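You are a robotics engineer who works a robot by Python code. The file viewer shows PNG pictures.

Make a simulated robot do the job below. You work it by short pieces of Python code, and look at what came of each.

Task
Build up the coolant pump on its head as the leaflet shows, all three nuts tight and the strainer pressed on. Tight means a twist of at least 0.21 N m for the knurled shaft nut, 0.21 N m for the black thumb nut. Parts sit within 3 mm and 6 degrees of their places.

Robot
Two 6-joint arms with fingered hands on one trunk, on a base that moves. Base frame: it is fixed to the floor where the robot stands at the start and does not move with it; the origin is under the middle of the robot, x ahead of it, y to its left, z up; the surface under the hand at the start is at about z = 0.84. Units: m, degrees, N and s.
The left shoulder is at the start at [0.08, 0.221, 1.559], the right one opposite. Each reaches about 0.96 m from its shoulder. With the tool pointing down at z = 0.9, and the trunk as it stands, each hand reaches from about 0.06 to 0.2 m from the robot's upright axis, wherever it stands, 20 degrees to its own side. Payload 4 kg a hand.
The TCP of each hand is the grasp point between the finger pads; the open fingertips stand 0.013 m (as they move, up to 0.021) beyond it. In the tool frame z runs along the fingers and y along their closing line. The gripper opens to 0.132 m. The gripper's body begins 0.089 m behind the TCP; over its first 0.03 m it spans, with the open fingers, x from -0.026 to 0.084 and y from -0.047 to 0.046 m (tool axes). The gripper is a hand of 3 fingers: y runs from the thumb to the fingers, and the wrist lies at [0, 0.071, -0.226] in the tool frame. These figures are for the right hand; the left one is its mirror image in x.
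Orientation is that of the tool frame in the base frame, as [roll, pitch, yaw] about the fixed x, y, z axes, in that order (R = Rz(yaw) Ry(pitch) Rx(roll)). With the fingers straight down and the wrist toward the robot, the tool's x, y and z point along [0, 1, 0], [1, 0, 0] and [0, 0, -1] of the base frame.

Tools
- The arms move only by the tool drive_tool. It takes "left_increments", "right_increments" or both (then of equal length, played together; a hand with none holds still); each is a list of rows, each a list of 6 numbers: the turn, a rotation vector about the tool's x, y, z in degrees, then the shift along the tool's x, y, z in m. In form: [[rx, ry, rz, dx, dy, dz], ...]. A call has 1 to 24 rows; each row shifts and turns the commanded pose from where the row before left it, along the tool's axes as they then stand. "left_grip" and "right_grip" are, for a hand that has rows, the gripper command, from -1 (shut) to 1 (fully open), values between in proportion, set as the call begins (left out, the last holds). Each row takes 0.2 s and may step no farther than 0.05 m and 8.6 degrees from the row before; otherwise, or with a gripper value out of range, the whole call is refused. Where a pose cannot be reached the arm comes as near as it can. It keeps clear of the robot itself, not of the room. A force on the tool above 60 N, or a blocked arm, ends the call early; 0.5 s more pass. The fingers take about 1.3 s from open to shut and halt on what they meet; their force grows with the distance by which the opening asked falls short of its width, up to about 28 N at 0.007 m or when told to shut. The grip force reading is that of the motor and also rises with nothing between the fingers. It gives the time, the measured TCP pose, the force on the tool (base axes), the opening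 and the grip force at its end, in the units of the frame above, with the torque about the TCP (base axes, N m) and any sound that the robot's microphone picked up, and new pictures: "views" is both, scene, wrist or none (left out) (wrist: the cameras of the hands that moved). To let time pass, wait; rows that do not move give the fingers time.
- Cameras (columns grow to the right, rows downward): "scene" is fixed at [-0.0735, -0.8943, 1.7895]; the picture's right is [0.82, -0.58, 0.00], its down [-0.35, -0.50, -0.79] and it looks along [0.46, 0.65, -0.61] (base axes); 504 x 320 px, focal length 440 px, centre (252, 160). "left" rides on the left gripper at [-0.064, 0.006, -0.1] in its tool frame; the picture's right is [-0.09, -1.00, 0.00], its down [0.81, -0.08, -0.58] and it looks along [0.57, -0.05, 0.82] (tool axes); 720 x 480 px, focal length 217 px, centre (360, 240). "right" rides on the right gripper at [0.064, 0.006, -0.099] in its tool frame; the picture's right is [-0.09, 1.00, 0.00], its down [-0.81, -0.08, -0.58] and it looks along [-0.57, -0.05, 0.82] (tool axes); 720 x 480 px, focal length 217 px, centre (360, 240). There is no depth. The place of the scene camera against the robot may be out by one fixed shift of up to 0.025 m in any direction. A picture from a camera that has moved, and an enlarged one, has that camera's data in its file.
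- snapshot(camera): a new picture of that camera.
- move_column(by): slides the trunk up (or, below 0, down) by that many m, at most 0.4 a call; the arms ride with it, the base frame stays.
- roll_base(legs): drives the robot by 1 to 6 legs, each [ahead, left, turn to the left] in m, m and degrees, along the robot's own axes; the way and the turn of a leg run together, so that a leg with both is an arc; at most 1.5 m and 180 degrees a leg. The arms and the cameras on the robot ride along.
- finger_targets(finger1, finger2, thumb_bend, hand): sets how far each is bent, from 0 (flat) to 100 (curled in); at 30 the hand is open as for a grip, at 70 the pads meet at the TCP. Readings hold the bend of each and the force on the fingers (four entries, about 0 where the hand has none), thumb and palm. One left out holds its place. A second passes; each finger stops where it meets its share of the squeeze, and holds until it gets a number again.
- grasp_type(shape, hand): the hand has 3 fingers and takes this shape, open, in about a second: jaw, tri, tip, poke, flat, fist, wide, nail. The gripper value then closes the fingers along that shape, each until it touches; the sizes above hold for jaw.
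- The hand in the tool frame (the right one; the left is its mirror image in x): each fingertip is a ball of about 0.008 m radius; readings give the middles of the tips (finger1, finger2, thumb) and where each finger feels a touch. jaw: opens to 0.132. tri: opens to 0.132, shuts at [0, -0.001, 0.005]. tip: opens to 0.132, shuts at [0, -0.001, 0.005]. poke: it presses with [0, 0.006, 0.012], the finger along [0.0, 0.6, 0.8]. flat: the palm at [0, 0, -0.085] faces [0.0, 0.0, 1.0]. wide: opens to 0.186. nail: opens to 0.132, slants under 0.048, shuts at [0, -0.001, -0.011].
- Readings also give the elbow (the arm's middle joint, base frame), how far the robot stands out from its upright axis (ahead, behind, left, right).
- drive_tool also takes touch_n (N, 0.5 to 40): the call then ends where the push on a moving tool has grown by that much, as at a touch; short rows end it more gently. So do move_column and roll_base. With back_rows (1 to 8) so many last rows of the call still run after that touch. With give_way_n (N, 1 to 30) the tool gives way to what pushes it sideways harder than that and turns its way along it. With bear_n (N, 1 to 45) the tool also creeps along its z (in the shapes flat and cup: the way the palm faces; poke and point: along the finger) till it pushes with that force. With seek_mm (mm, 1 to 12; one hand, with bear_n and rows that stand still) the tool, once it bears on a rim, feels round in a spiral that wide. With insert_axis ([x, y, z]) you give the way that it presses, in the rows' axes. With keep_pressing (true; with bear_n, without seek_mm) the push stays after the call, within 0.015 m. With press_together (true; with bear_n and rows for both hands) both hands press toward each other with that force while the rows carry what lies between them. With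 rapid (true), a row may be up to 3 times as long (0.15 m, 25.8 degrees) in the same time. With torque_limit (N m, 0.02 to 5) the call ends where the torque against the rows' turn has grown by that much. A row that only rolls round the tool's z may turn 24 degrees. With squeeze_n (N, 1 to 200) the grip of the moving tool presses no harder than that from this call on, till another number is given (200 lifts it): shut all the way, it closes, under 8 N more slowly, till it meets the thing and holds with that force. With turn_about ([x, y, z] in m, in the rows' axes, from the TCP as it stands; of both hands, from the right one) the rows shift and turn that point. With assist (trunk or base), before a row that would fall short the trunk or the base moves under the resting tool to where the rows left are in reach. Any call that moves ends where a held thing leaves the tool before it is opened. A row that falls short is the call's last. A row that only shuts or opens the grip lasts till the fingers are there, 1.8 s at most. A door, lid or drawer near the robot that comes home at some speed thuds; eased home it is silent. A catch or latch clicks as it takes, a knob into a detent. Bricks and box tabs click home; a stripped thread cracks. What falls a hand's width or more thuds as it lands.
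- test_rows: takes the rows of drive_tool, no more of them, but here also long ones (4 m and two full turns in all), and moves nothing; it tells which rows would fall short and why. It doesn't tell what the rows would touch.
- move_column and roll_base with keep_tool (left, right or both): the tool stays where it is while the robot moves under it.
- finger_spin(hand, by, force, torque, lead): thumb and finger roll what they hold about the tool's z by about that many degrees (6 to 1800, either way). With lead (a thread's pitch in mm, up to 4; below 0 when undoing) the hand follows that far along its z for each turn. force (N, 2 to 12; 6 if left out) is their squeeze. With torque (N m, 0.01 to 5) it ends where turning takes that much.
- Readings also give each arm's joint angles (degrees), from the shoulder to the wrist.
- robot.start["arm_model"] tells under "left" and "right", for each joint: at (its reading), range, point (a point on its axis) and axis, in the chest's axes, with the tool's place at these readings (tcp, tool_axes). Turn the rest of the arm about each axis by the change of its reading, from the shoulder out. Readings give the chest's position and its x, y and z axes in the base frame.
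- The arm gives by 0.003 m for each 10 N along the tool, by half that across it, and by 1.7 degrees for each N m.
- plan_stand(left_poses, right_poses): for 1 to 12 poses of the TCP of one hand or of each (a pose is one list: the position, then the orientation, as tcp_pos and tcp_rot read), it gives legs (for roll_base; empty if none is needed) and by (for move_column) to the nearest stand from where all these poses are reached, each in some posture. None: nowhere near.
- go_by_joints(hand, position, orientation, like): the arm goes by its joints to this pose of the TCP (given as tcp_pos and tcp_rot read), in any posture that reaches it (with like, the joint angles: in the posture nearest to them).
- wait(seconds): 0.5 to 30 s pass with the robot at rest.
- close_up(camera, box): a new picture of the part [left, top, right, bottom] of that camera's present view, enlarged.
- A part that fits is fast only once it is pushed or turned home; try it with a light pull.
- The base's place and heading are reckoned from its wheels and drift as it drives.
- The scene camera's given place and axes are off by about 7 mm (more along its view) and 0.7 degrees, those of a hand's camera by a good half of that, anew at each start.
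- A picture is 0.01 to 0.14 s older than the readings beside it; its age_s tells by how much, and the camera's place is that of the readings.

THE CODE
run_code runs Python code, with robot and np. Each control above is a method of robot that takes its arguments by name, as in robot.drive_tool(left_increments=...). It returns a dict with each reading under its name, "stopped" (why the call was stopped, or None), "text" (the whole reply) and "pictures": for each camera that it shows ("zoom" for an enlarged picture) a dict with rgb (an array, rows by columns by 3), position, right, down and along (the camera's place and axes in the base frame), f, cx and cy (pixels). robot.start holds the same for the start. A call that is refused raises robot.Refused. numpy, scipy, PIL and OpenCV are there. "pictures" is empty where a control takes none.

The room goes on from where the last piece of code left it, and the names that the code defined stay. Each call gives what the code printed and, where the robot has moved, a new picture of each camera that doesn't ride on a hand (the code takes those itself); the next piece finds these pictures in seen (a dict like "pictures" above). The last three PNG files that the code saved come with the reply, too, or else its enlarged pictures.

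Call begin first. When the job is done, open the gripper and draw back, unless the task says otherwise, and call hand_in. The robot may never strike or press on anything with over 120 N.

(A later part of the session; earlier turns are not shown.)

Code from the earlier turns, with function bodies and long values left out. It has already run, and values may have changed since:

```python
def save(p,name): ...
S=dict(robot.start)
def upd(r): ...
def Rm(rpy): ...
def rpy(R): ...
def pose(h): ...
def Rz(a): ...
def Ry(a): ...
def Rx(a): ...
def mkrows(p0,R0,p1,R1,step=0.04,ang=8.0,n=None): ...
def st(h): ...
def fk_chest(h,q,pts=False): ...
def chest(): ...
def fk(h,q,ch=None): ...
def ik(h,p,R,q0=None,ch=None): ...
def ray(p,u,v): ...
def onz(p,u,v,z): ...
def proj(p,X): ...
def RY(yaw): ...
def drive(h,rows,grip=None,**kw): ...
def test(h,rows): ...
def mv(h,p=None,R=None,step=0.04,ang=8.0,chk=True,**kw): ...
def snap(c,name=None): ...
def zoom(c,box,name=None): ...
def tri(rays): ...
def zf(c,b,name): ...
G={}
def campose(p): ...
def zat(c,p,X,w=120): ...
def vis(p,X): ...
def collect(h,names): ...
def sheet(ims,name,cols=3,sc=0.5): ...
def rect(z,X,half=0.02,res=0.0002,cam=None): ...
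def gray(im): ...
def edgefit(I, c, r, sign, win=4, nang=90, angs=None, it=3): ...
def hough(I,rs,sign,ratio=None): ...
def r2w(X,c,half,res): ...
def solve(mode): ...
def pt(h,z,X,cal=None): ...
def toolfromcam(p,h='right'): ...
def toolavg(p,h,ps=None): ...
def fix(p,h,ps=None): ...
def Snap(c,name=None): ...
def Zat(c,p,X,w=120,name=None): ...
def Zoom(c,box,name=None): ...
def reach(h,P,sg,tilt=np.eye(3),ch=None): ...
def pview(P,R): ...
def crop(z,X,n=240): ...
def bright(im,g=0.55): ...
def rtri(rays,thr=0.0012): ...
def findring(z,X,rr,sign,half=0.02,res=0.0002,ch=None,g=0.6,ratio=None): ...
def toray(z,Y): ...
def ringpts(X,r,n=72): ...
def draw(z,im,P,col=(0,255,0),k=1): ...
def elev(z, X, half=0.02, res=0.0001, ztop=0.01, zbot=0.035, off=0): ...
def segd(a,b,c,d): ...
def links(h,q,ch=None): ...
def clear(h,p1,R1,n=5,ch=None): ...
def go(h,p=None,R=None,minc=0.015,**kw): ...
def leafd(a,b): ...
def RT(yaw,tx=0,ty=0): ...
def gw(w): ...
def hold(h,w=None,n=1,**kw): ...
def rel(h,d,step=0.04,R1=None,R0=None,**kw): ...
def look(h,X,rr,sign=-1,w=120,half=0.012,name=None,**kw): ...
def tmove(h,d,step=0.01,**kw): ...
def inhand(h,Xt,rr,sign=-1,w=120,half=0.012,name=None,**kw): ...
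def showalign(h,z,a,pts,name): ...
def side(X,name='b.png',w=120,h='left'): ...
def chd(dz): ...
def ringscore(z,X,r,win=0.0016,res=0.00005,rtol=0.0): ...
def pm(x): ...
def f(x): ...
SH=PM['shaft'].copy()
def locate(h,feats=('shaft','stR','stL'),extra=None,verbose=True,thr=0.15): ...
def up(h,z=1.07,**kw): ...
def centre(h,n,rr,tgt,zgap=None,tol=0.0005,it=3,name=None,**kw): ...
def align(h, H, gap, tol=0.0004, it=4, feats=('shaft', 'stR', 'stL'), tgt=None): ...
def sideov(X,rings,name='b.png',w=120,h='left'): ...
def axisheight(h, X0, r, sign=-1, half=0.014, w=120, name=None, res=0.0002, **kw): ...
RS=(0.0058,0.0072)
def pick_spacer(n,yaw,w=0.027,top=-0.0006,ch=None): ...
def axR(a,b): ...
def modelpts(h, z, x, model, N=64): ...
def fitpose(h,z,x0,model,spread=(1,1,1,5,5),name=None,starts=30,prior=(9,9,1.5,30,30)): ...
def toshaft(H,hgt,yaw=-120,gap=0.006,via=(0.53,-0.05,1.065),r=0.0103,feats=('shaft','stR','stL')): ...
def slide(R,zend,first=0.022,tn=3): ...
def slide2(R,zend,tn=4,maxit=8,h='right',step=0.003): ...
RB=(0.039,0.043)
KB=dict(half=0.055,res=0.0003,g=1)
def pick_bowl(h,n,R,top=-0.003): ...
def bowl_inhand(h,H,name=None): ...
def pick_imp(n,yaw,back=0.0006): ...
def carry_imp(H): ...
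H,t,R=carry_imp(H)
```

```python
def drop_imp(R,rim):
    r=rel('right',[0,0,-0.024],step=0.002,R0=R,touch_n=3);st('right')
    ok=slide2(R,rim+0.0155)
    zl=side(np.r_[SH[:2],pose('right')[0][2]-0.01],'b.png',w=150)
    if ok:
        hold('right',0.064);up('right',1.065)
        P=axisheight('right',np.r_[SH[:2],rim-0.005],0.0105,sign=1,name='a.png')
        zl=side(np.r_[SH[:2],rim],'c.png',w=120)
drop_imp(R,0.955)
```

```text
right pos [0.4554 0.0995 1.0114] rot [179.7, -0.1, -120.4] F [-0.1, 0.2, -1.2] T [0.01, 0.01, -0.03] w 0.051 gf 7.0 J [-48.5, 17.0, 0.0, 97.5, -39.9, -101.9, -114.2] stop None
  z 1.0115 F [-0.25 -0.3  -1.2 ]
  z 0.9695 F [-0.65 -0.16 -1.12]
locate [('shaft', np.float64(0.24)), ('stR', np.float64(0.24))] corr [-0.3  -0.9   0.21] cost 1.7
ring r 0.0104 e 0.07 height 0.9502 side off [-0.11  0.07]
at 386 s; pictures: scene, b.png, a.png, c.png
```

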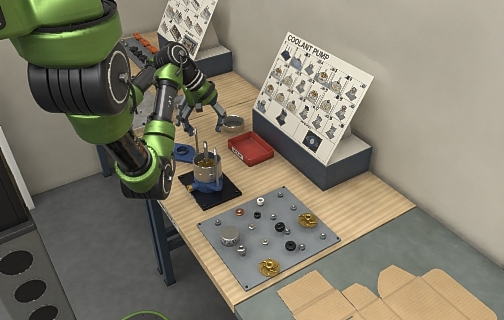

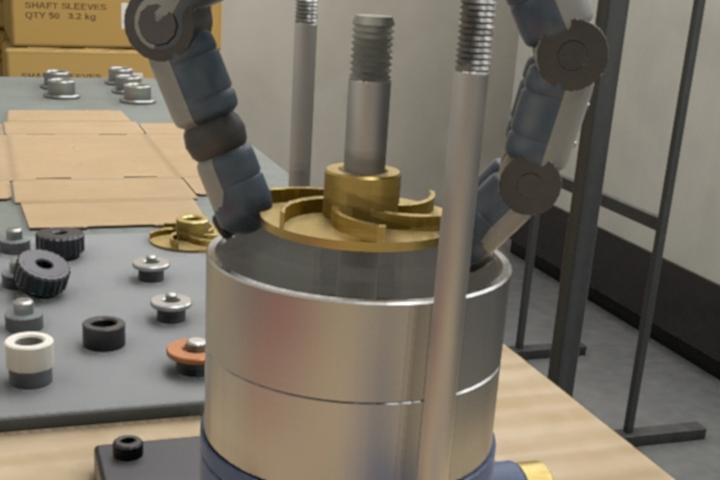

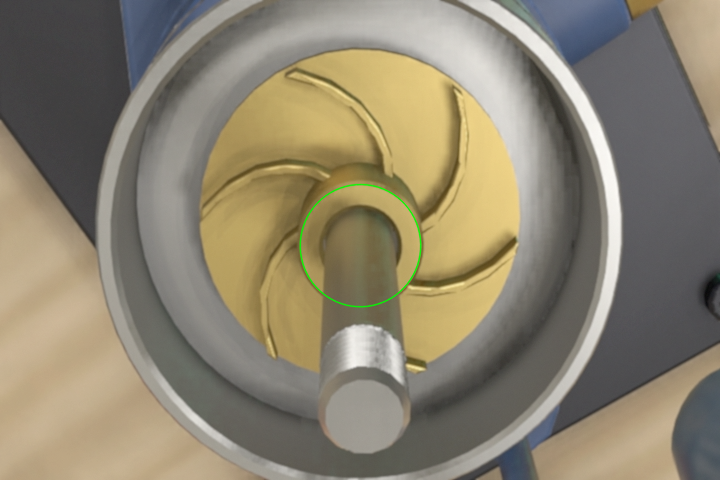

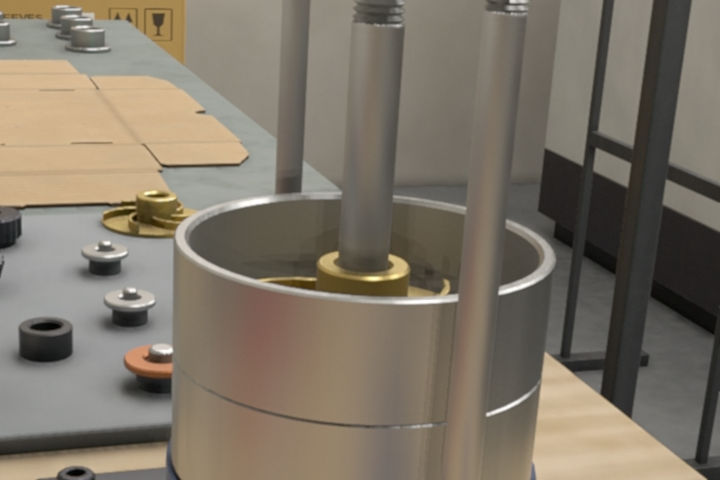

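```python
go('right',[0.52,-0.05,1.06],RY(-105))
H=pick_spacer('spW',-100,w=0.03,top=0.0)
```

```text
seen [ 0.5333 -0.0749  0.8692] r 0.0062 e 0.20 in tool [ 0.7596  0.3526 28.0011] tilt [ 0.15 -0.25]
seen [ 0.5333 -0.076   0.8692] r 0.0062 e 0.22 in tool [ 0.3743  2.4419 16.8944] tilt [ 0.19 -0.22]
right pos [ 0.5365 -0.0768  0.8702] rot [-179.7, -0.2, -99.9] F [-0.4, 0.7, -0.6] T [0.02, 0.01, 0.03] w 0.0285 gf 0.0 J [-22.2, 5.0, 0.0, 89.4, -23.3, -60.7, -142.7] stop None
seen [ 0.5329 -0.0752  0.8692] r 0.0062 e 0.18 in tool [-0.169   3.3415  0.9624] tilt [ 0.24 -0.2 ]
[3.0, 3.4, 0.0, 0.1, 6.1, 0.0] [[0.0082, 0.0095, 0.0046], [-0.0087, 0.0079, 0.0049], [0.0004, -0.0076, 0.0031]]
right pos [ 0.537  -0.0764  0.889 ] rot [-179.7, -0.2, -99.9] F [0.3, 0.0, -0.1] T [0.04, 0.0, 0.04] w 0.012 gf 7.0 J [-22.2, 4.9, 0.0, 92.7, -22.6, -63.7, -144.1] stop None
seen [ 0.5338 -0.0758  0.8891] r 0.0062 e 0.23 in tool [0.5713 2.4007 0.0044] tilt [ 0.22 -0.22]
at 398 s; pictures: scene, a.png, b.png
```

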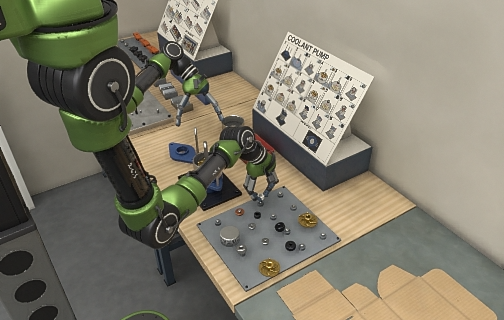

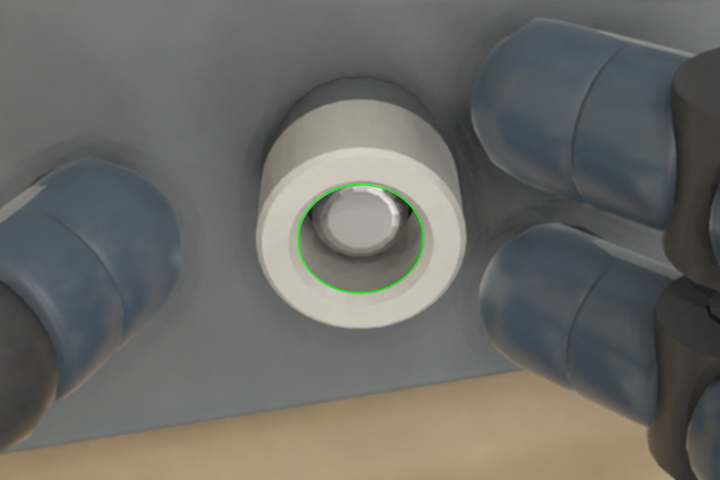

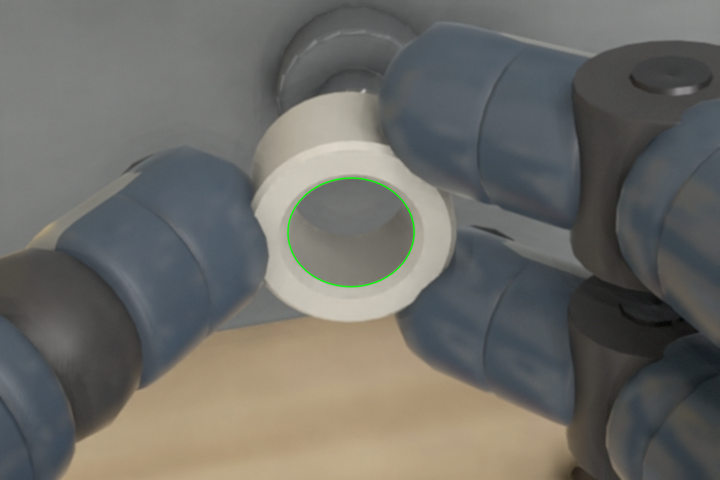

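```python
H=np.array([0.0000,0.0023,0.0002])
t,R=toshaft(H,0.0115,feats=('stR','stL'))
Zat('right',Snap('right'),t+R@H,120,'a.png');
```

```text
locate [('stR', np.float64(0.24))] corr [ 0.62 -0.05  0.11] cost 0.6
  part-target [ 1.54 -1.59 39.61] tilt [ 0.09 -0.2 ]
locate [('stR', np.float64(0.24)), ('stL', np.float64(0.15))] corr [ 0.62 -0.09  0.32] cost 0.8
  part-target [ 1.14  0.47 20.16] tilt [-0.14 -0.13]
locate [('stR', np.float64(0.24)), ('stL', np.float64(0.15))] corr [ 0.53 -0.32  1.19] cost 2.2
  part-target [-0.66  0.8  16.78] tilt [-0.12 -0.13]
locate [('stR', np.float64(0.24))] corr [-0.   -0.18  0.  ] cost 0.1
  part-target [ 0.15 -0.32 16.87] tilt [-0.14 -0.13]
at 404 s; pictures: scene, b.png, a.png
```

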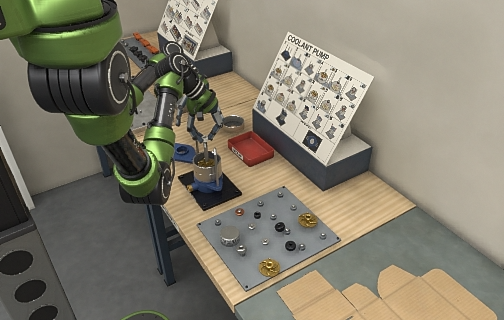

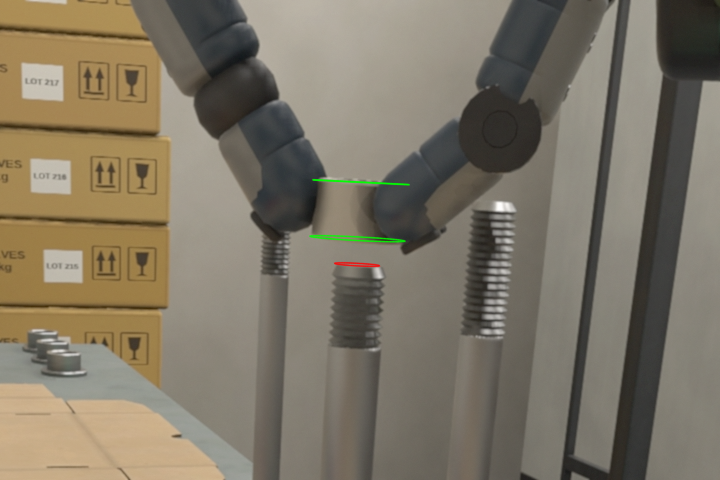

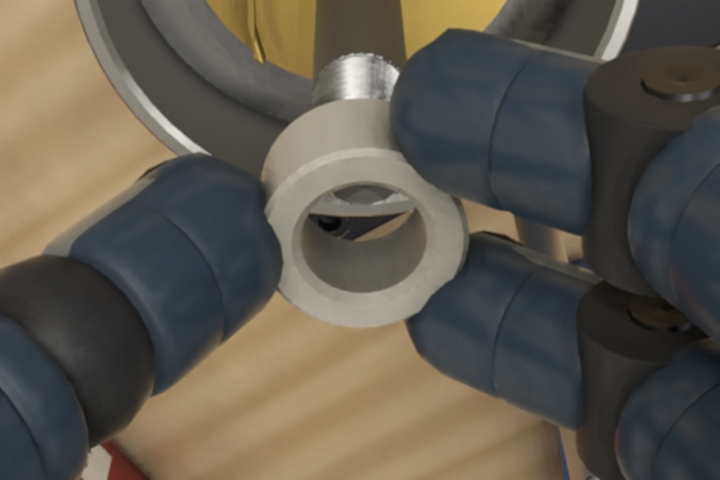

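```python
r=rel('right',[0,0,-0.02],step=0.002,R0=R,touch_n=3);st('right')
ok=slide2(R,0.9632)
zl=side(np.r_[SH[:2],pose('right')[0][2]-0.01],'b.png',w=120)
if ok:
    hold('right',0.026);up('right',1.065)
    P=axisheight('right',np.r_[SH[:2],0.9615],0.0100,sign=1,name='a.png',ch=2)
    zl=side(np.r_[SH[:2],0.96],'c.png',w=120)
```

```text
right pos [0.4561 0.0992 1.0207] rot [179.9, -0.2, -119.9] F [-0.3, 0.6, 0.4] T [0.02, 0.01, -0.01] w 0.0117 gf 7.8 J [-48.5, 17.4, 0.0, 98.5, -40.3, -102.6, -115.5] stop None
  z 1.0207 F [-0.95 -0.35  0.17]
  z 0.9622 F [-0.2  -0.23 -0.08]
locate [('shaft', np.float64(0.17)), ('stR', np.float64(0.24))] corr [ 0.94 -0.21  0.38] cost 1.5
ring r 0.0105 e 0.19 height 0.9624 side off [-0.06  0.04]
at 419 s; pictures: scene, b.png, a.png, c.png
```

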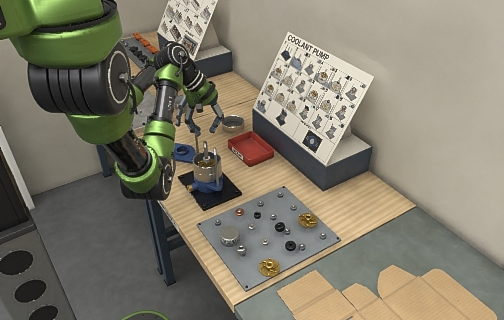

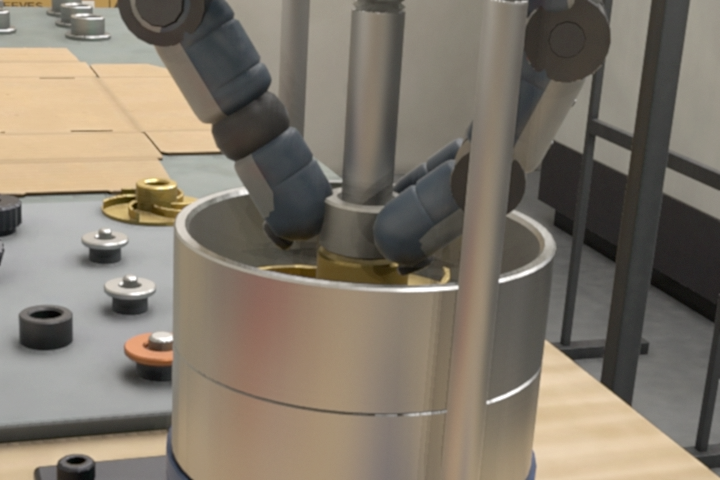

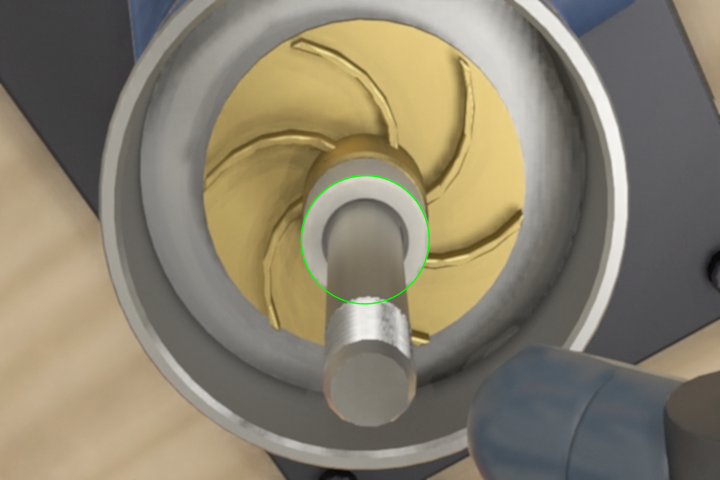

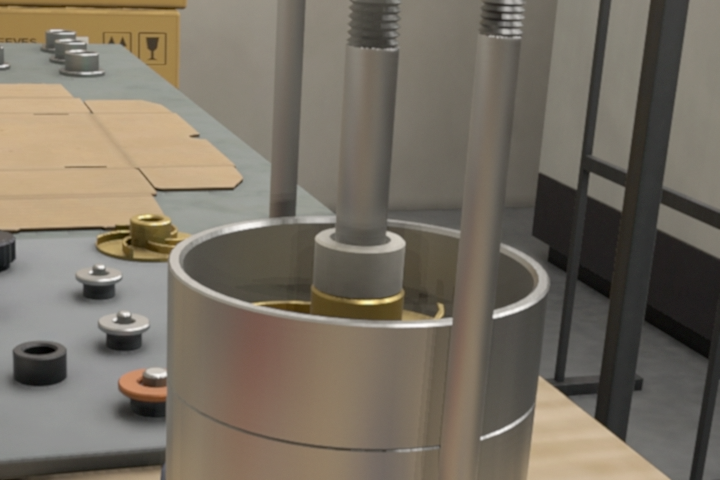

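```python
drive('right',[[0]*6],grip=1.0)
go('right',[0.52,-0.08,1.06],RY(-105))
OBSR=(np.array([0.53,-0.07,1.0]),RT(-68,0,-35))
go('right',*OBSR);st('right')
go('left',[0.60,0.33,1.0],RY(-112));st('left')
upd(robot.grasp_type(shape='tip',hand='left'))
upd(robot.move_column(by=-0.05,keep_tool='both'));st('right')
pr=Snap('right','b.png')
H=pick_bowl('left','b3',RY(-108),top=-0.008)
```

```text
right hand would fall short: row 6, 7 (row 6: joint 6 at its end (1 is at the shoulder); short by 0.009 m and 8.0 degrees; another posture of the arm reaches the last pose; with assist the robot looks for a place from which the rows are in reach)
right fingertips at the last pose, as now bent (base frame): [[0.466, -0.103, 0.99], [0.459, -0.085, 1.003], [0.601, -0.039, 0.998]]
Traceback (most recent call last):
  File "code79", line 5, in <module>
    go('right',*OBSR);st('right')
    ~~^^^^^^^^^^^^^^^
  File "code33", line 27, in go
    return mv(h,p,R,**kw)
  File "code5", line 22, in mv
    if not ok: print(t); raise RuntimeError('unreachable')
                         ^^^^^^^^^^^^^^^^^^^^^^^^^^^^^^^^^
RuntimeError: unreachable
at 422 s; pictures: scene
```

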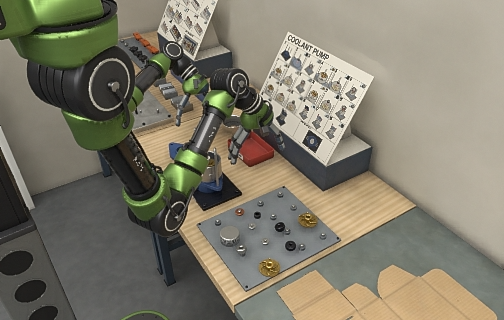

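```python
for yaw in(-80,-90,-100):
    R=RT(yaw,0,-30);print(yaw,[ (lambda q,e:(q.round(0),round(e,1)))(*ik('right',np.array([0.51,-0.08,1.0]),R,None,chd(dz))) for dz in(0,-0.05)])
OBSR=(np.array([0.51,-0.08,1.0]),RT(-92,0,-30))
go('right',*OBSR);st('right')
go('left',[0.60,0.33,1.0],RY(-112));st('left')
upd(robot.grasp_type(shape='tip',hand='left'))
upd(robot.move_column(by=-0.05,keep_tool='both'));st('right')
pr=Snap('right','b.png')
H=pick_bowl('left','b3',RY(-108),top=-0.008)
```

```text
-80 [(array([  -3.,    2.,    0.,  110.,   27.,  -73., -172.]), np.float64(8.0)), (array([  -2.,    4.,    0.,  115.,   28.,  -80., -171.]), np.float64(0.0))]
-90 [(array([  -4.,   -1.,    0.,  113.,   21.,  -68., -165.]), np.float64(0.0)), (array([  -4.,    2.,    0.,  119.,   20.,  -76., -161.]), np.float64(0.0))]
-100 [(array([  -7.,   -4.,    0.,  116.,   12.,  -65., -152.]), np.float64(0.0)), (array([  -7.,   -1.,    0.,  122.,   11.,  -73., -151.]), np.float64(0.0))]
right pos [ 0.5127 -0.0786  1.0015] rot [-179.8, 29.7, -91.8] F [0.2, 0.6, 0.2] T [0.03, 0.0, -0.02] w 0.1312 gf 0.1 J [-4.9, -1.9, 0.0, 114.3, 19.0, -67.5, -162.1] stop None
left pos [0.6011 0.3302 1.0023] rot [179.6, 0.1, -111.9] F [0.0, -0.9, -0.5] T [-0.02, -0.01, -0.02] w 0.132 gf 0.1 J [16.6, 16.5, 0.0, 96.8, 23.6, -80.9, 144.6] stop None
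right pos [ 0.5124 -0.0804  1.0014] rot [-179.8, 29.8, -92.0] F [0.1, 0.6, -0.4] T [-0.02, 0.0, 0.02] w 0.1312 gf 0.0 J [-4.9, 0.9, 0.0, 120.3, 18.0, -75.8, -159.2] stop None
seen [0.7152 0.3473 0.8714] r 0.0421 e 0.33 in tool [-0.4319  1.2755 30.2501] tilt [0.28 0.03]
seen [0.7135 0.3493 0.8714] r 0.0427 e 0.49 in tool [-1.4014  1.0612 20.6159] tilt [0.24 0.03]
seen [0.7146 0.348  0.8714] r 0.0427 e 0.41 in tool [-0.4824  0.8821 18.8903] tilt [0.22 0.01]
left pos [0.7147 0.3491 0.8645] rot [-179.8, 0.2, -108.2] F [-0.9, 0.0, 0.1] T [-0.01, -0.01, 0.01] w 0.1054 gf 0.0 J [14.8, 34.3, 0.0, 54.1, 25.1, -55.5, 138.7] stop None
[7.8, 7.7, 0.1, 0.0, 15.5, 0.0] [[-0.01, 0.042, 0.0055], [0.0105, 0.0433, 0.005], [0.0015, -0.0438, 0.0041]]
left pos [0.7146 0.3483 0.8904] rot [-179.8, 0.1, -108.1] F [0.1, 0.7, -3.2] T [0.02, 0.03, 0.02] w 0.0811 gf 15.6 J [14.8, 33.4, 0.0, 60.0, 23.8, -60.0, 141.1] stop None
[0.14, -0.12, -3.88]
bowl in hand [ -2.16   1.76 -10.58] r 0.04098 e 0.56
at 440 s; pictures: scene, b.png, a.png
```

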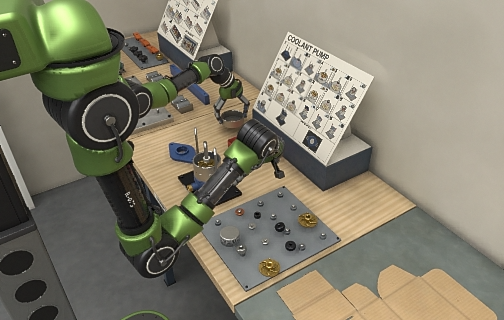

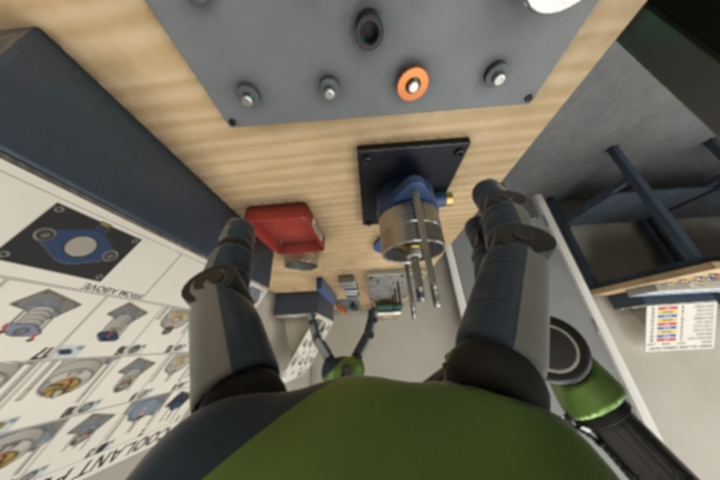

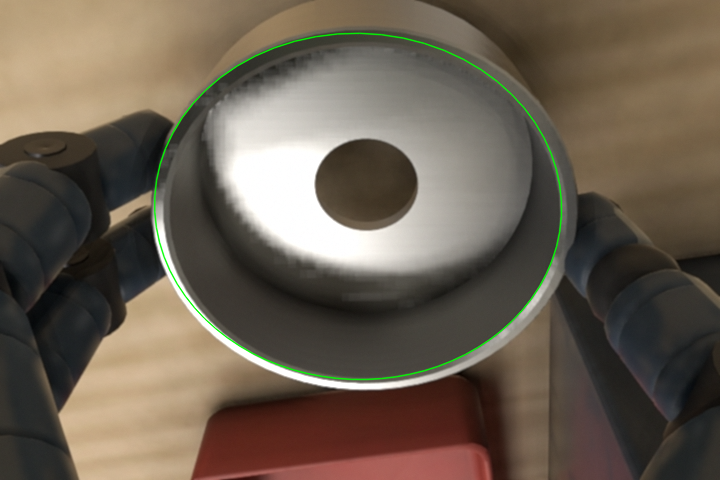

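```python
MB=[(0.041,0.0006,'top'),(0.044,0.0006,'top'),(0.013,0.0280,'top')]
p=Snap('left');t,R=p['tool'];z=Zat('left',p,t+R@[0,0,-0.005],290)
x=fitpose('left',z,[0,0.5,-7,0,0],MB,spread=(1.5,1,2,1.5,1.5),prior=(9,9,9,5,5),name='a.png')
print(S['left_fingertips'])
```

```text
fit [(np.float64(-132.6), [1.0, 0.2, -8.2, -0.4, 1.4]), (np.float64(-131.9), [0.7, 0.0, -8.3, -0.8, 1.5]), (np.float64(-131.9), [0.7, 0.1, -8.3, -0.8, 1.5])]
[[-0.0121, 0.0481, 0.0057], [0.0124, 0.0479, 0.0053], [0.0002, -0.0495, 0.0037]]
at 440 s; pictures: a.png
```

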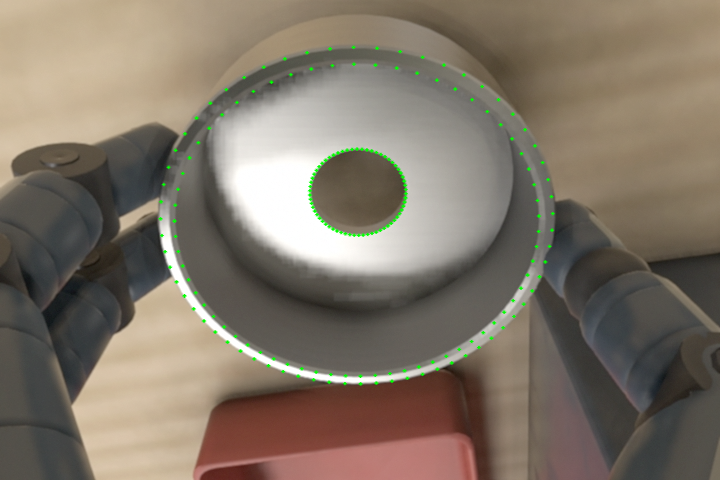

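```python
H=np.array([0.0006,0.0,-0.0082])
go('left',[0.66,0.33,1.0],RY(-112),step=0.02)
upd(robot.move_column(by=0.05,keep_tool='both'))
go('left',[0.58,0.16,1.075],RY(-122),step=0.025);st('left')
R=RY(-126);go('left',SH-R@H+[0,0,0.058],R,step=0.02);st('left')
t,R=align('left',H,0.045,tol=0.001,feats=('stR','stL'))
r=rel('left',[0,0,1.0-(t+R@H)[2]],step=0.006,R0=R,touch_n=4);st('left')
def bowlfit(h,H,name='a.png'):
    p=Snap(h);t,R=p['tool'];z=Zat(h,p,t+R@(H+[0,0,0.003]),290)
    x=fitpose(h,z,np.r_[H*1000,0,0],MB,spread=(1,1,1,1,1),prior=(5,5,5,3,3),name=name,starts=12);return x[:3]/1000
H=bowlfit('left',H)
t,R=align('left',H,0.992-SH[2],tol=0.0005)
zl=side(np.r_[SH[:2],0.965],'b.png',w=120,h='right')
```

```text
left pos [0.5798 0.1581 1.0788] rot [179.9, -0.1, -122.3] F [-1.0, -0.5, -4.0] T [-0.01, 0.0, 0.01] w 0.081 gf 15.7 J [-3.1, 16.5, 0.0, 110.8, 18.5, -90.9, 157.2] stop None
left pos [0.4552 0.1039 1.0715] rot [-179.9, 0.1, -126.0] F [0.2, -0.1, -4.8] T [-0.01, -0.01, -0.01] w 0.081 gf 16.1 J [-13.7, 0.3, 0.0, 130.5, 13.9, -92.6, 163.3] stop None
locate [('stL', np.float64(0.24))] corr [-0.44 -1.59  0.1 ] cost 2.6
  part-target [-0.14  1.59 56.69] tilt [ 0.11 -0.02]
locate [('stL', np.float64(0.24))] corr [-0.91 -1.84  0.13] cost 3.9
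  part-target [-0.88 -0.1  44.13] tilt [0.14 0.05]
left pos [0.4551 0.1002 0.9924] rot [-179.9, 0.2, -126.0] F [-0.2, -0.8, -3.2] T [0.02, -0.01, -0.01] w 0.081 gf 15.9 J [-14.1, -5.7, 0.0, 122.0, 14.0, -78.5, 160.0] stop None
fit [(np.float64(-127.2), [0.7, -0.3, -8.6, -0.8, 0.9]), (np.float64(-127.2), [0.7, -0.3, -8.6, -0.8, 0.9]), (np.float64(-127.2), [0.7, -0.3, -8.6, -0.8, 0.9])]
locate [('shaft', np.float64(0.24)), ('stR', np.float64(0.23)), ('stL', np.float64(0.24))] corr [-0.9  -0.48 -1.26] cost 5.2
  part-target [ -0.31  -0.79 -23.34] tilt [0.2  0.11]
locate [('shaft', np.float64(0.24)), ('stR', np.float64(0.24)), ('stL', np.float64(0.24))] corr [-0.22 -0.97 -0.4 ] cost 4.1
  part-target [  0.     0.38 -30.26] tilt [0.15 0.14]
at 454 s; pictures: scene, a.png, b.png
```

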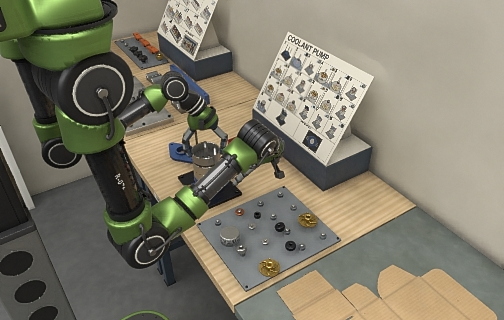

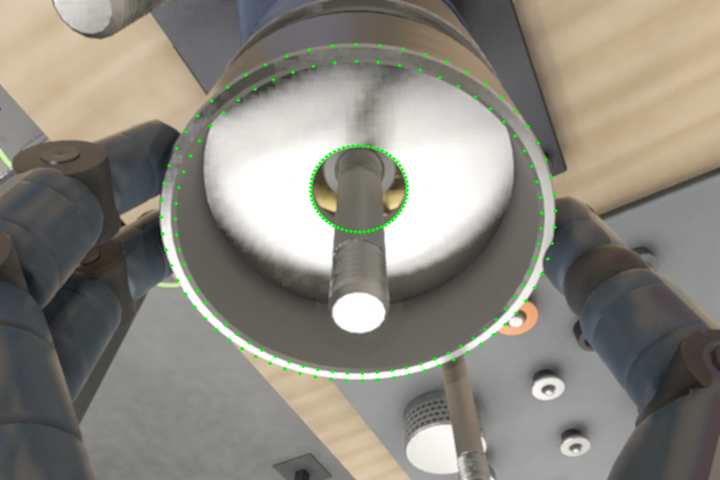

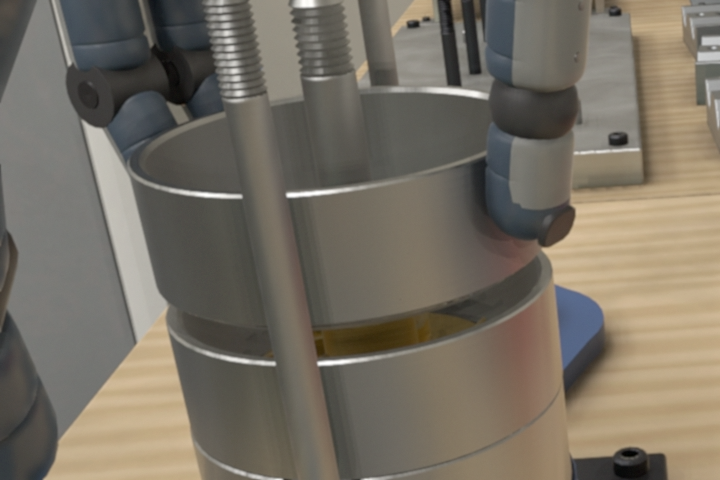

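```python
r=rel('left',[0,0,-0.012],step=0.0015,R0=R,touch_n=5);hold('left',n=3);st('left');print(S['left_mean force'])
t,R,_=locate('left');H=bowlfit('left',H);print(t+R@H)
zl=side(np.r_[SH[:2],0.965],'b.png',w=120,h='right')
```

```text
!! stopped in row 9 (left hand): the force on the tool changed by as much as was asked; the commanded pose now lies on the row's line, as far along as the tool got
STOPPED stopped in row 9 (left hand): the force on the tool changed by as much as was asked; the commanded pose now lies on the row's line, as far along as the tool got
left pos [0.4528 0.1027 0.9762] rot [-179.9, 0.1, -126.0] F [-0.1, 0.0, -3.2] T [0.01, 0.01, 0.03] w 0.0808 gf 15.6 J [-13.9, -6.5, 0.0, 120.1, 14.3, -76.0, 159.2] stop None
[0.18, 0.75, -2.75]
locate [('shaft', np.float64(0.24)), ('stL', np.float64(0.24))] corr [ 0.29 -2.31 -0.47] cost 5.5
fit [(np.float64(-122.9), [0.6, -0.4, -8.9, -1.0, 1.1]), (np.float64(-122.8), [0.6, -0.4, -8.9, -1.1, 1.0]), (np.float64(-122.7), [0.6, -0.4, -8.9, -0.8, 1.2])]
[0.4536 0.1003 0.9842]
at 457 s; pictures: scene, a.png, b.png
```

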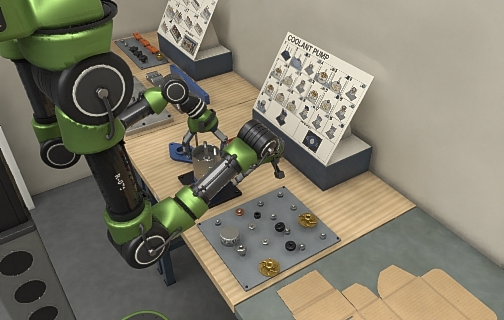

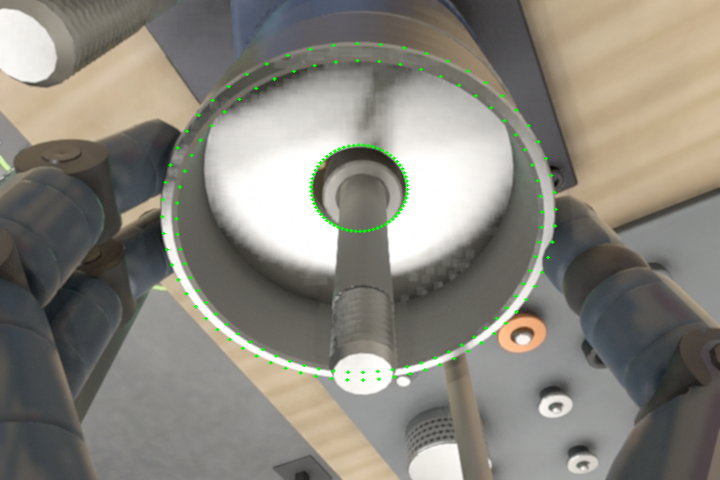

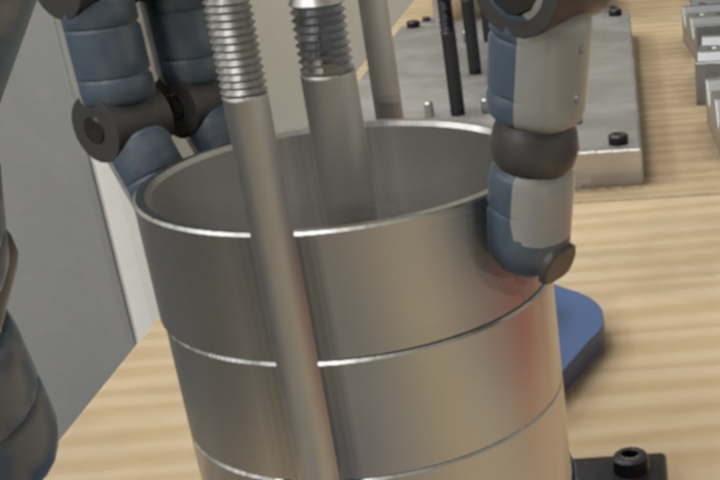

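```python
hold('left',0.1);up('left',1.07)
zl=side(np.r_[SH[:2],0.965],'b.png',w=120,h='right')
go('left',[0.60,0.30,1.05],RY(-112))
for dz in(-0.05,-0.1,-0.15,-0.2):
    for tilt in(10,20,30,40):
        out=[]
        for yaw in(-95,-110):
            R=Ry(-tilt)@RY(yaw);q,e=ik('left',np.array([0.852,0.37,0.867]),R,[15,40,0,40,20,-40,140],chd(dz))
            L=links('left',q,chd(dz));out.append((q.round(0),round(e,1),round(min(leafd(a,b)-r for _,a,b,r in L),3)))
        print(dz,tilt,out)
```

```text
-0.05 10 [(array([ 13.,  55.,   0.,  12.,  44., -16., 125.]), np.float64(37.3), np.float64(0.008)), (array([ 14.,  55.,   0.,  12.,  55., -25., 102.]), np.float64(41.8), np.float64(0.005))]
-0.05 20 [(array([ 13.,  53.,   0.,  12.,  75., -14.,  94.]), np.float64(23.8), np.float64(0.012)), (array([ 14.,  54.,   0.,  12.,  75., -23.,  82.]), np.float64(28.4), np.float64(0.008))]
-0.05 30 [(array([ 14.,  51.,   0.,  12., 114., -17.,  56.]), np.float64(15.3), np.float64(0.014)), (array([ 15.,  51.,   0.,  12.,  99., -25.,  58.]), np.float64(19.8), np.float64(0.011))]
-0.05 40 [(array([ 15.,  48.,   0.,  12., 137., -25.,  33.]), np.float64(13.9), np.float64(0.016)), (array([ 16.,  49.,   0.,  12., 119., -30.,  37.]), np.float64(17.9), np.float64(0.013))]
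-0.1 10 [(array([ 13.,  60.,   0.,  12.,  33., -22., 136.]), np.float64(19.0), np.float64(0.014)), (array([ 14.,  60.,   0.,  12.,  47., -30., 112.]), np.float64(23.9), np.float64(0.012))]
-0.1 20 [(array([ 14.,  58.,   0.,  12.,  55., -18., 115.]), np.float64(3.0), np.float64(0.02)), (array([ 15.,  58.,   0.,  12.,  64., -28.,  95.]), np.float64(8.3), np.float64(0.018))]
-0.1 30 [(array([ 14.,  46.,   0.,  31.,  66., -18., 106.]), np.float64(0.0), np.float64(0.02)), (array([ 16.,  50.,   0.,  23.,  76., -28.,  84.]), np.float64(0.0), np.float64(0.02))]
-0.1 40 [(array([ 15.,  41.,   0.,  34., 102., -18.,  71.]), np.float64(0.0), np.float64(0.02)), (array([ 17.,  44.,   0.,  30.,  96., -29.,  63.]), np.float64(0.0), np.float64(0.02))]
-0.15 10 [(array([ 13.,  64.,   0.,  12.,  27., -29., 143.]), np.float64(4.6), np.float64(0.02)), (array([ 14.,  64.,   0.,  12.,  41., -36., 119.]), np.float64(9.8), np.float64(0.021))]
-0.15 20 [(array([ 14.,  49.,   0.,  37.,  30., -32., 143.]), np.float64(0.0), np.float64(0.021)), (array([ 15.,  53.,   0.,  31.,  45., -38., 118.]), np.float64(0.0), np.float64(0.023))]
-0.15 30 [(array([ 14.,  42.,   0.,  47.,  42., -26., 132.]), np.float64(0.0), np.float64(0.02)), (array([ 16.,  44.,   0.,  43.,  55., -34., 108.]), np.float64(0.0), np.float64(0.02))]
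-0.15 40 [(array([ 15.,  37.,   0.,  50.,  67., -20., 107.]), np.float64(0.0), np.float64(0.02)), (array([ 17.,  39.,   0.,  47.,  74., -30.,  89.]), np.float64(0.0), np.float64(0.02))]
-0.2 10 [(array([ 13.,  59.,   0.,  31.,  20., -43., 153.]), np.float64(0.0), np.float64(0.022)), (array([ 14.,  64.,   0.,  20.,  34., -45., 128.]), np.float64(0.0), np.float64(0.027))]
-0.2 20 [(array([ 14.,  48.,   0.,  48.,  24., -40., 150.]), np.float64(0.0), np.float64(0.021)), (array([ 15.,  50.,   0.,  44.,  37., -46., 128.]), np.float64(0.0), np.float64(0.023))]
-0.2 30 [(array([ 14.,  41.,   0.,  56.,  32., -33., 143.]), np.float64(0.0), np.float64(0.02)), (array([ 16.,  43.,   0.,  53.,  46., -40., 120.]), np.float64(0.0), np.float64(0.02))]
-0.2 40 [(array([ 15.,  36.,   0.,  60.,  48., -24., 128.]), np.float64(0.0), np.float64(0.02)), (array([ 17.,  38.,   0.,  58.,  60., -34., 105.]), np.float64(0.0), np.float64(0.02))]
at 465 s; pictures: scene, b.png
```

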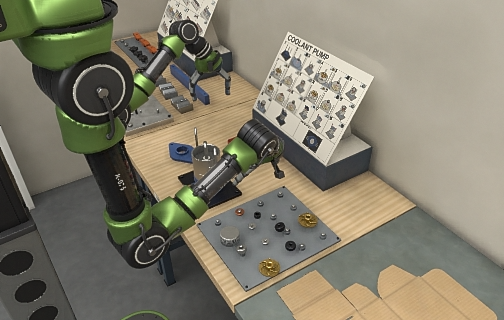

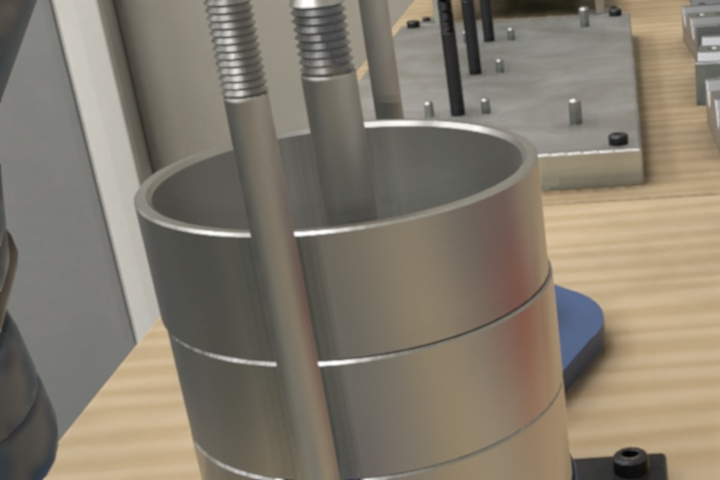

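```python
go('right',[0.56,-0.14,1.03],RY(-108))
go('right',[0.64,-0.25,1.02],RY(-115))
go('left',[0.68,0.37,1.0],Ry(-20)@RY(-105))
for h in('left','right'):
    q,e=ik(h,*pose(h),None,chd(-0.16));print(h,q.round(0),e,[(n,a.round(3)) for n,a,b,r in links(h,q,chd(-0.16))])
upd(robot.move_column(by=-0.16,keep_tool='both'));st('left');st('right');print(S['chest position'],S['left_elbow'],S['right_elbow'])
hold('left',0.034)
RD4=Ry(-20)@RY(-100)
go('left',[0.83,0.372,0.93],RD4,minc=0.01,step=0.025);st('left')
pl=Snap('left','a.png')
Y,z,a=look('left',G['b4'],RB,w=240,name='b.png',**KB)
```

```text
left [ 20.  27.   0. 103.  28. -76. 149.] 1.306960028016618e-13 [('upper', array([0.079, 0.221, 1.317])), ('fore', array([0.269, 0.291, 0.999])), ('wrist', array([0.54 , 0.39 , 1.186]))]
right [  -0.   33.    0.  104.  -17.  -99. -163.] 4.588820410969743e-13 [('upper', array([ 0.079, -0.221,  1.317])), ('fore', array([ 0.315, -0.219,  1.023])), ('wrist', array([ 0.575, -0.217,  1.248]))]
left pos [0.681  0.3726 0.997 ] rot [-160.7, 5.2, -104.1] F [-0.3, 0.5, 0.1] T [0.02, -0.03, 0.05] w 0.1004 gf 0.0 J [20.3, 26.1, 0.0, 104.0, 27.5, -76.1, 149.8] stop None
right pos [ 0.6398 -0.2469  1.0221] rot [-179.5, -0.2, -115.2] F [1.0, 0.3, 0.3] T [0.02, 0.0, 0.02] w 0.1312 gf 0.0 J [-0.4, 32.5, 0.0, 105.4, -16.7, -99.9, -163.0] stop None
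[0.0043, 0.001, 1.3166] [0.268, 0.2909, 0.9993] [0.316, -0.2181, 1.0219]
left pos [0.8292 0.3715 0.9333] rot [-160.0, 3.3, -99.5] F [0.0, 1.0, 0.0] T [0.03, 0.05, 0.0] w 0.0345 gf 0.1 J [15.2, 43.1, 0.0, 62.4, 26.0, -50.2, 147.1] stop None
seen [0.8953 0.3711 0.8728] r 0.0409 e 0.27 in tool [ -7.0027 -40.1938  79.5682] tilt [19.87 -0.24]
at 476 s; pictures: scene, a.png, b.png
```

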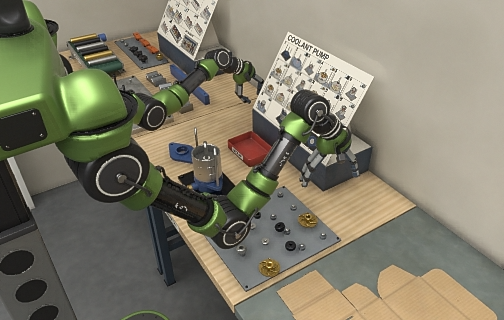

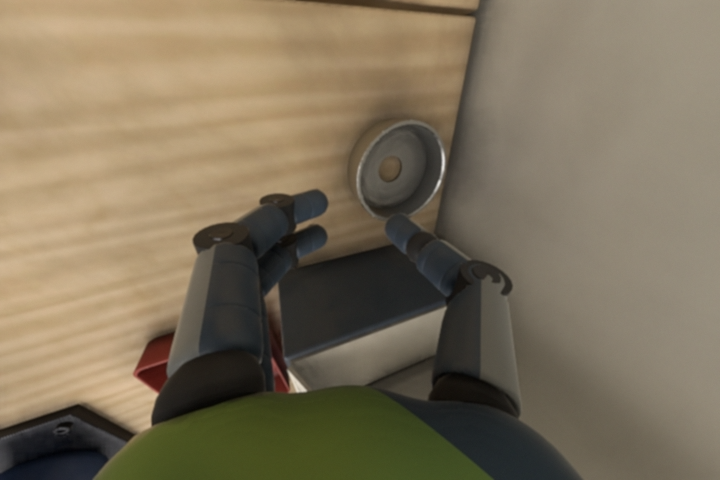

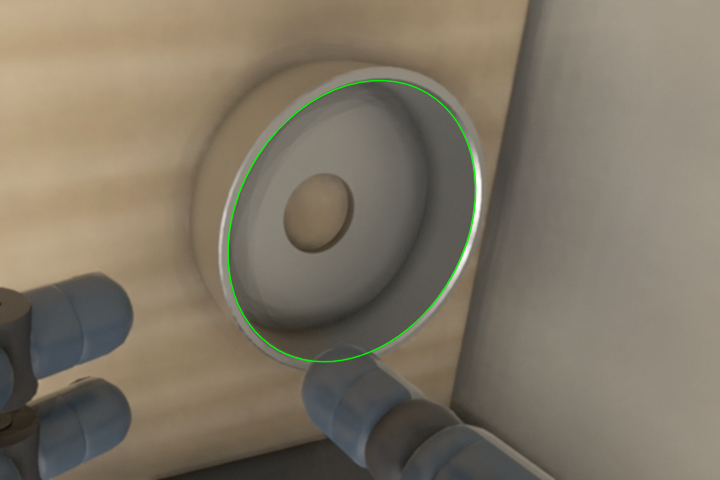

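```python
G['b4']=Y
hold('left',0.016)
u=RD4[:,1].copy();u[2]=0;u/=np.linalg.norm(u)
P=Y+0.0422*u;P[2]=0.861;T=P-0.0045*RD4[:,2]
go('left',T+[0,0,0.035],RD4,minc=0.01,step=0.015)
Y,z,a=look('left',G['b4'],RB,w=270,name='a.png',**KB);t,R=z['tool']
P=Y+0.0422*u;P[2]=0.861;T=P-0.0045*RD4[:,2];d=T-t;print(d)
rel('left',[d[0],d[1],0],R0=R);rel('left',[0,0,d[2]],step=0.004,R0=R,touch_n=3);st('left')
pl=Snap('left');Zat('left',pl,P,240,'b.png');print(pl['tool'][0],T)
```

```text
seen [0.8951 0.372  0.8728] r 0.0409 e 0.45 in tool [  2.4238 -30.9688  38.7478] tilt [19.48  0.15]
[-0.0015  0.0003 -0.0338]
left pos [0.8521 0.3792 0.8664] rot [-160.3, 3.4, -99.0] F [0.4, -0.7, 0.1] T [-0.01, -0.01, 0.01] w 0.0153 gf 0.0 J [15.1, 48.5, 0.0, 41.3, 33.1, -36.5, 136.8] stop None
[0.8518 0.3792 0.8662] [0.8521 0.3797 0.8652]
at 482 s; pictures: scene, a.png, b.png
```

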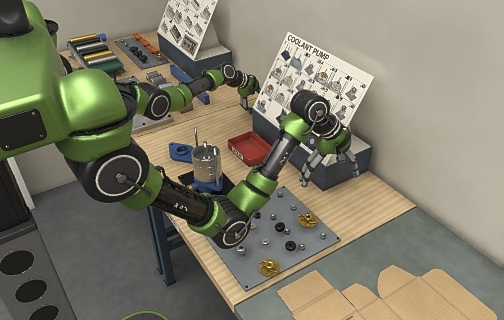

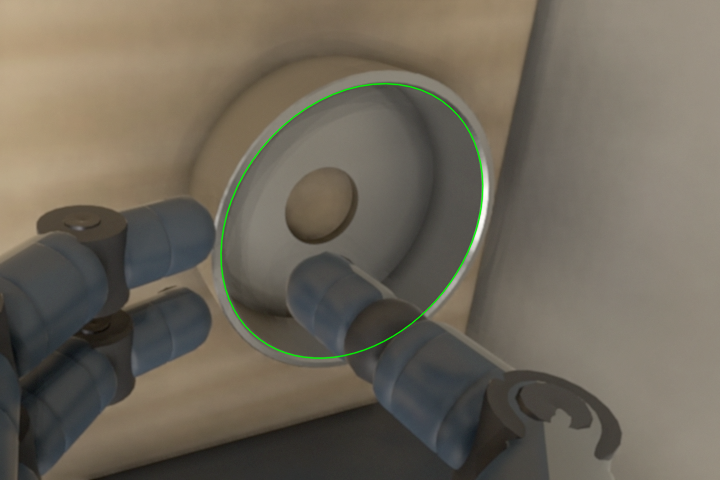

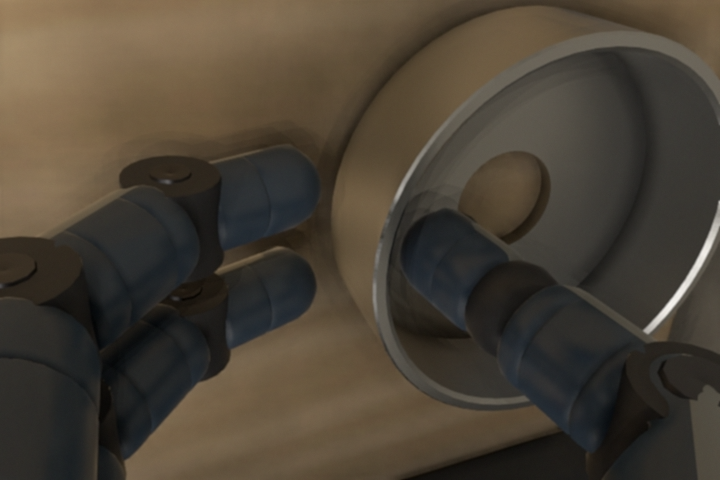

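```python
print(clear('left',[0.65,0.385,0.867],RD4))
r=rel('left',[-0.04,0.003,0],step=0.005,R0=R,touch_n=8);st('left')
if not r['stopped']:
    r=rel('left',[-0.16,0.0,0],step=0.008,R0=R,touch_n=8);st('left')
pl=Snap('left','a.png')
rel('left',[0.003,0,0],R0=R);up('left',0.95)
G['b4']=np.array([0.70,0.375,0.8728])
Y,z,a=look('left',G['b4'],RB,w=270,name='b.png',half=0.07,res=0.0003,g=1);G['b4']=Y
```

```text
(np.float64(0.008), 'upper', 'table')
left pos [0.812  0.3815 0.8658] rot [-160.4, 3.5, -99.0] F [0.6, -0.4, 0.1] T [0.01, 0.01, 0.01] w 0.0146 gf 0.0 J [16.3, 39.1, 0.0, 58.6, 29.5, -43.9, 141.6] stop None
left pos [0.6499 0.3821 0.867 ] rot [-160.4, 3.5, -99.0] F [1.5, -0.5, -0.2] T [-0.02, -0.02, -0.01] w 0.016 gf 0.0 J [22.0, 13.9, 0.0, 98.3, 29.2, -59.3, 144.5] stop None
seen [0.6979 0.38   0.8728] r 0.0409 e 0.32 in tool [ -0.429  -17.3145  88.1846] tilt [19.47  0.22]
at 496 s; pictures: scene, a.png, b.png
```

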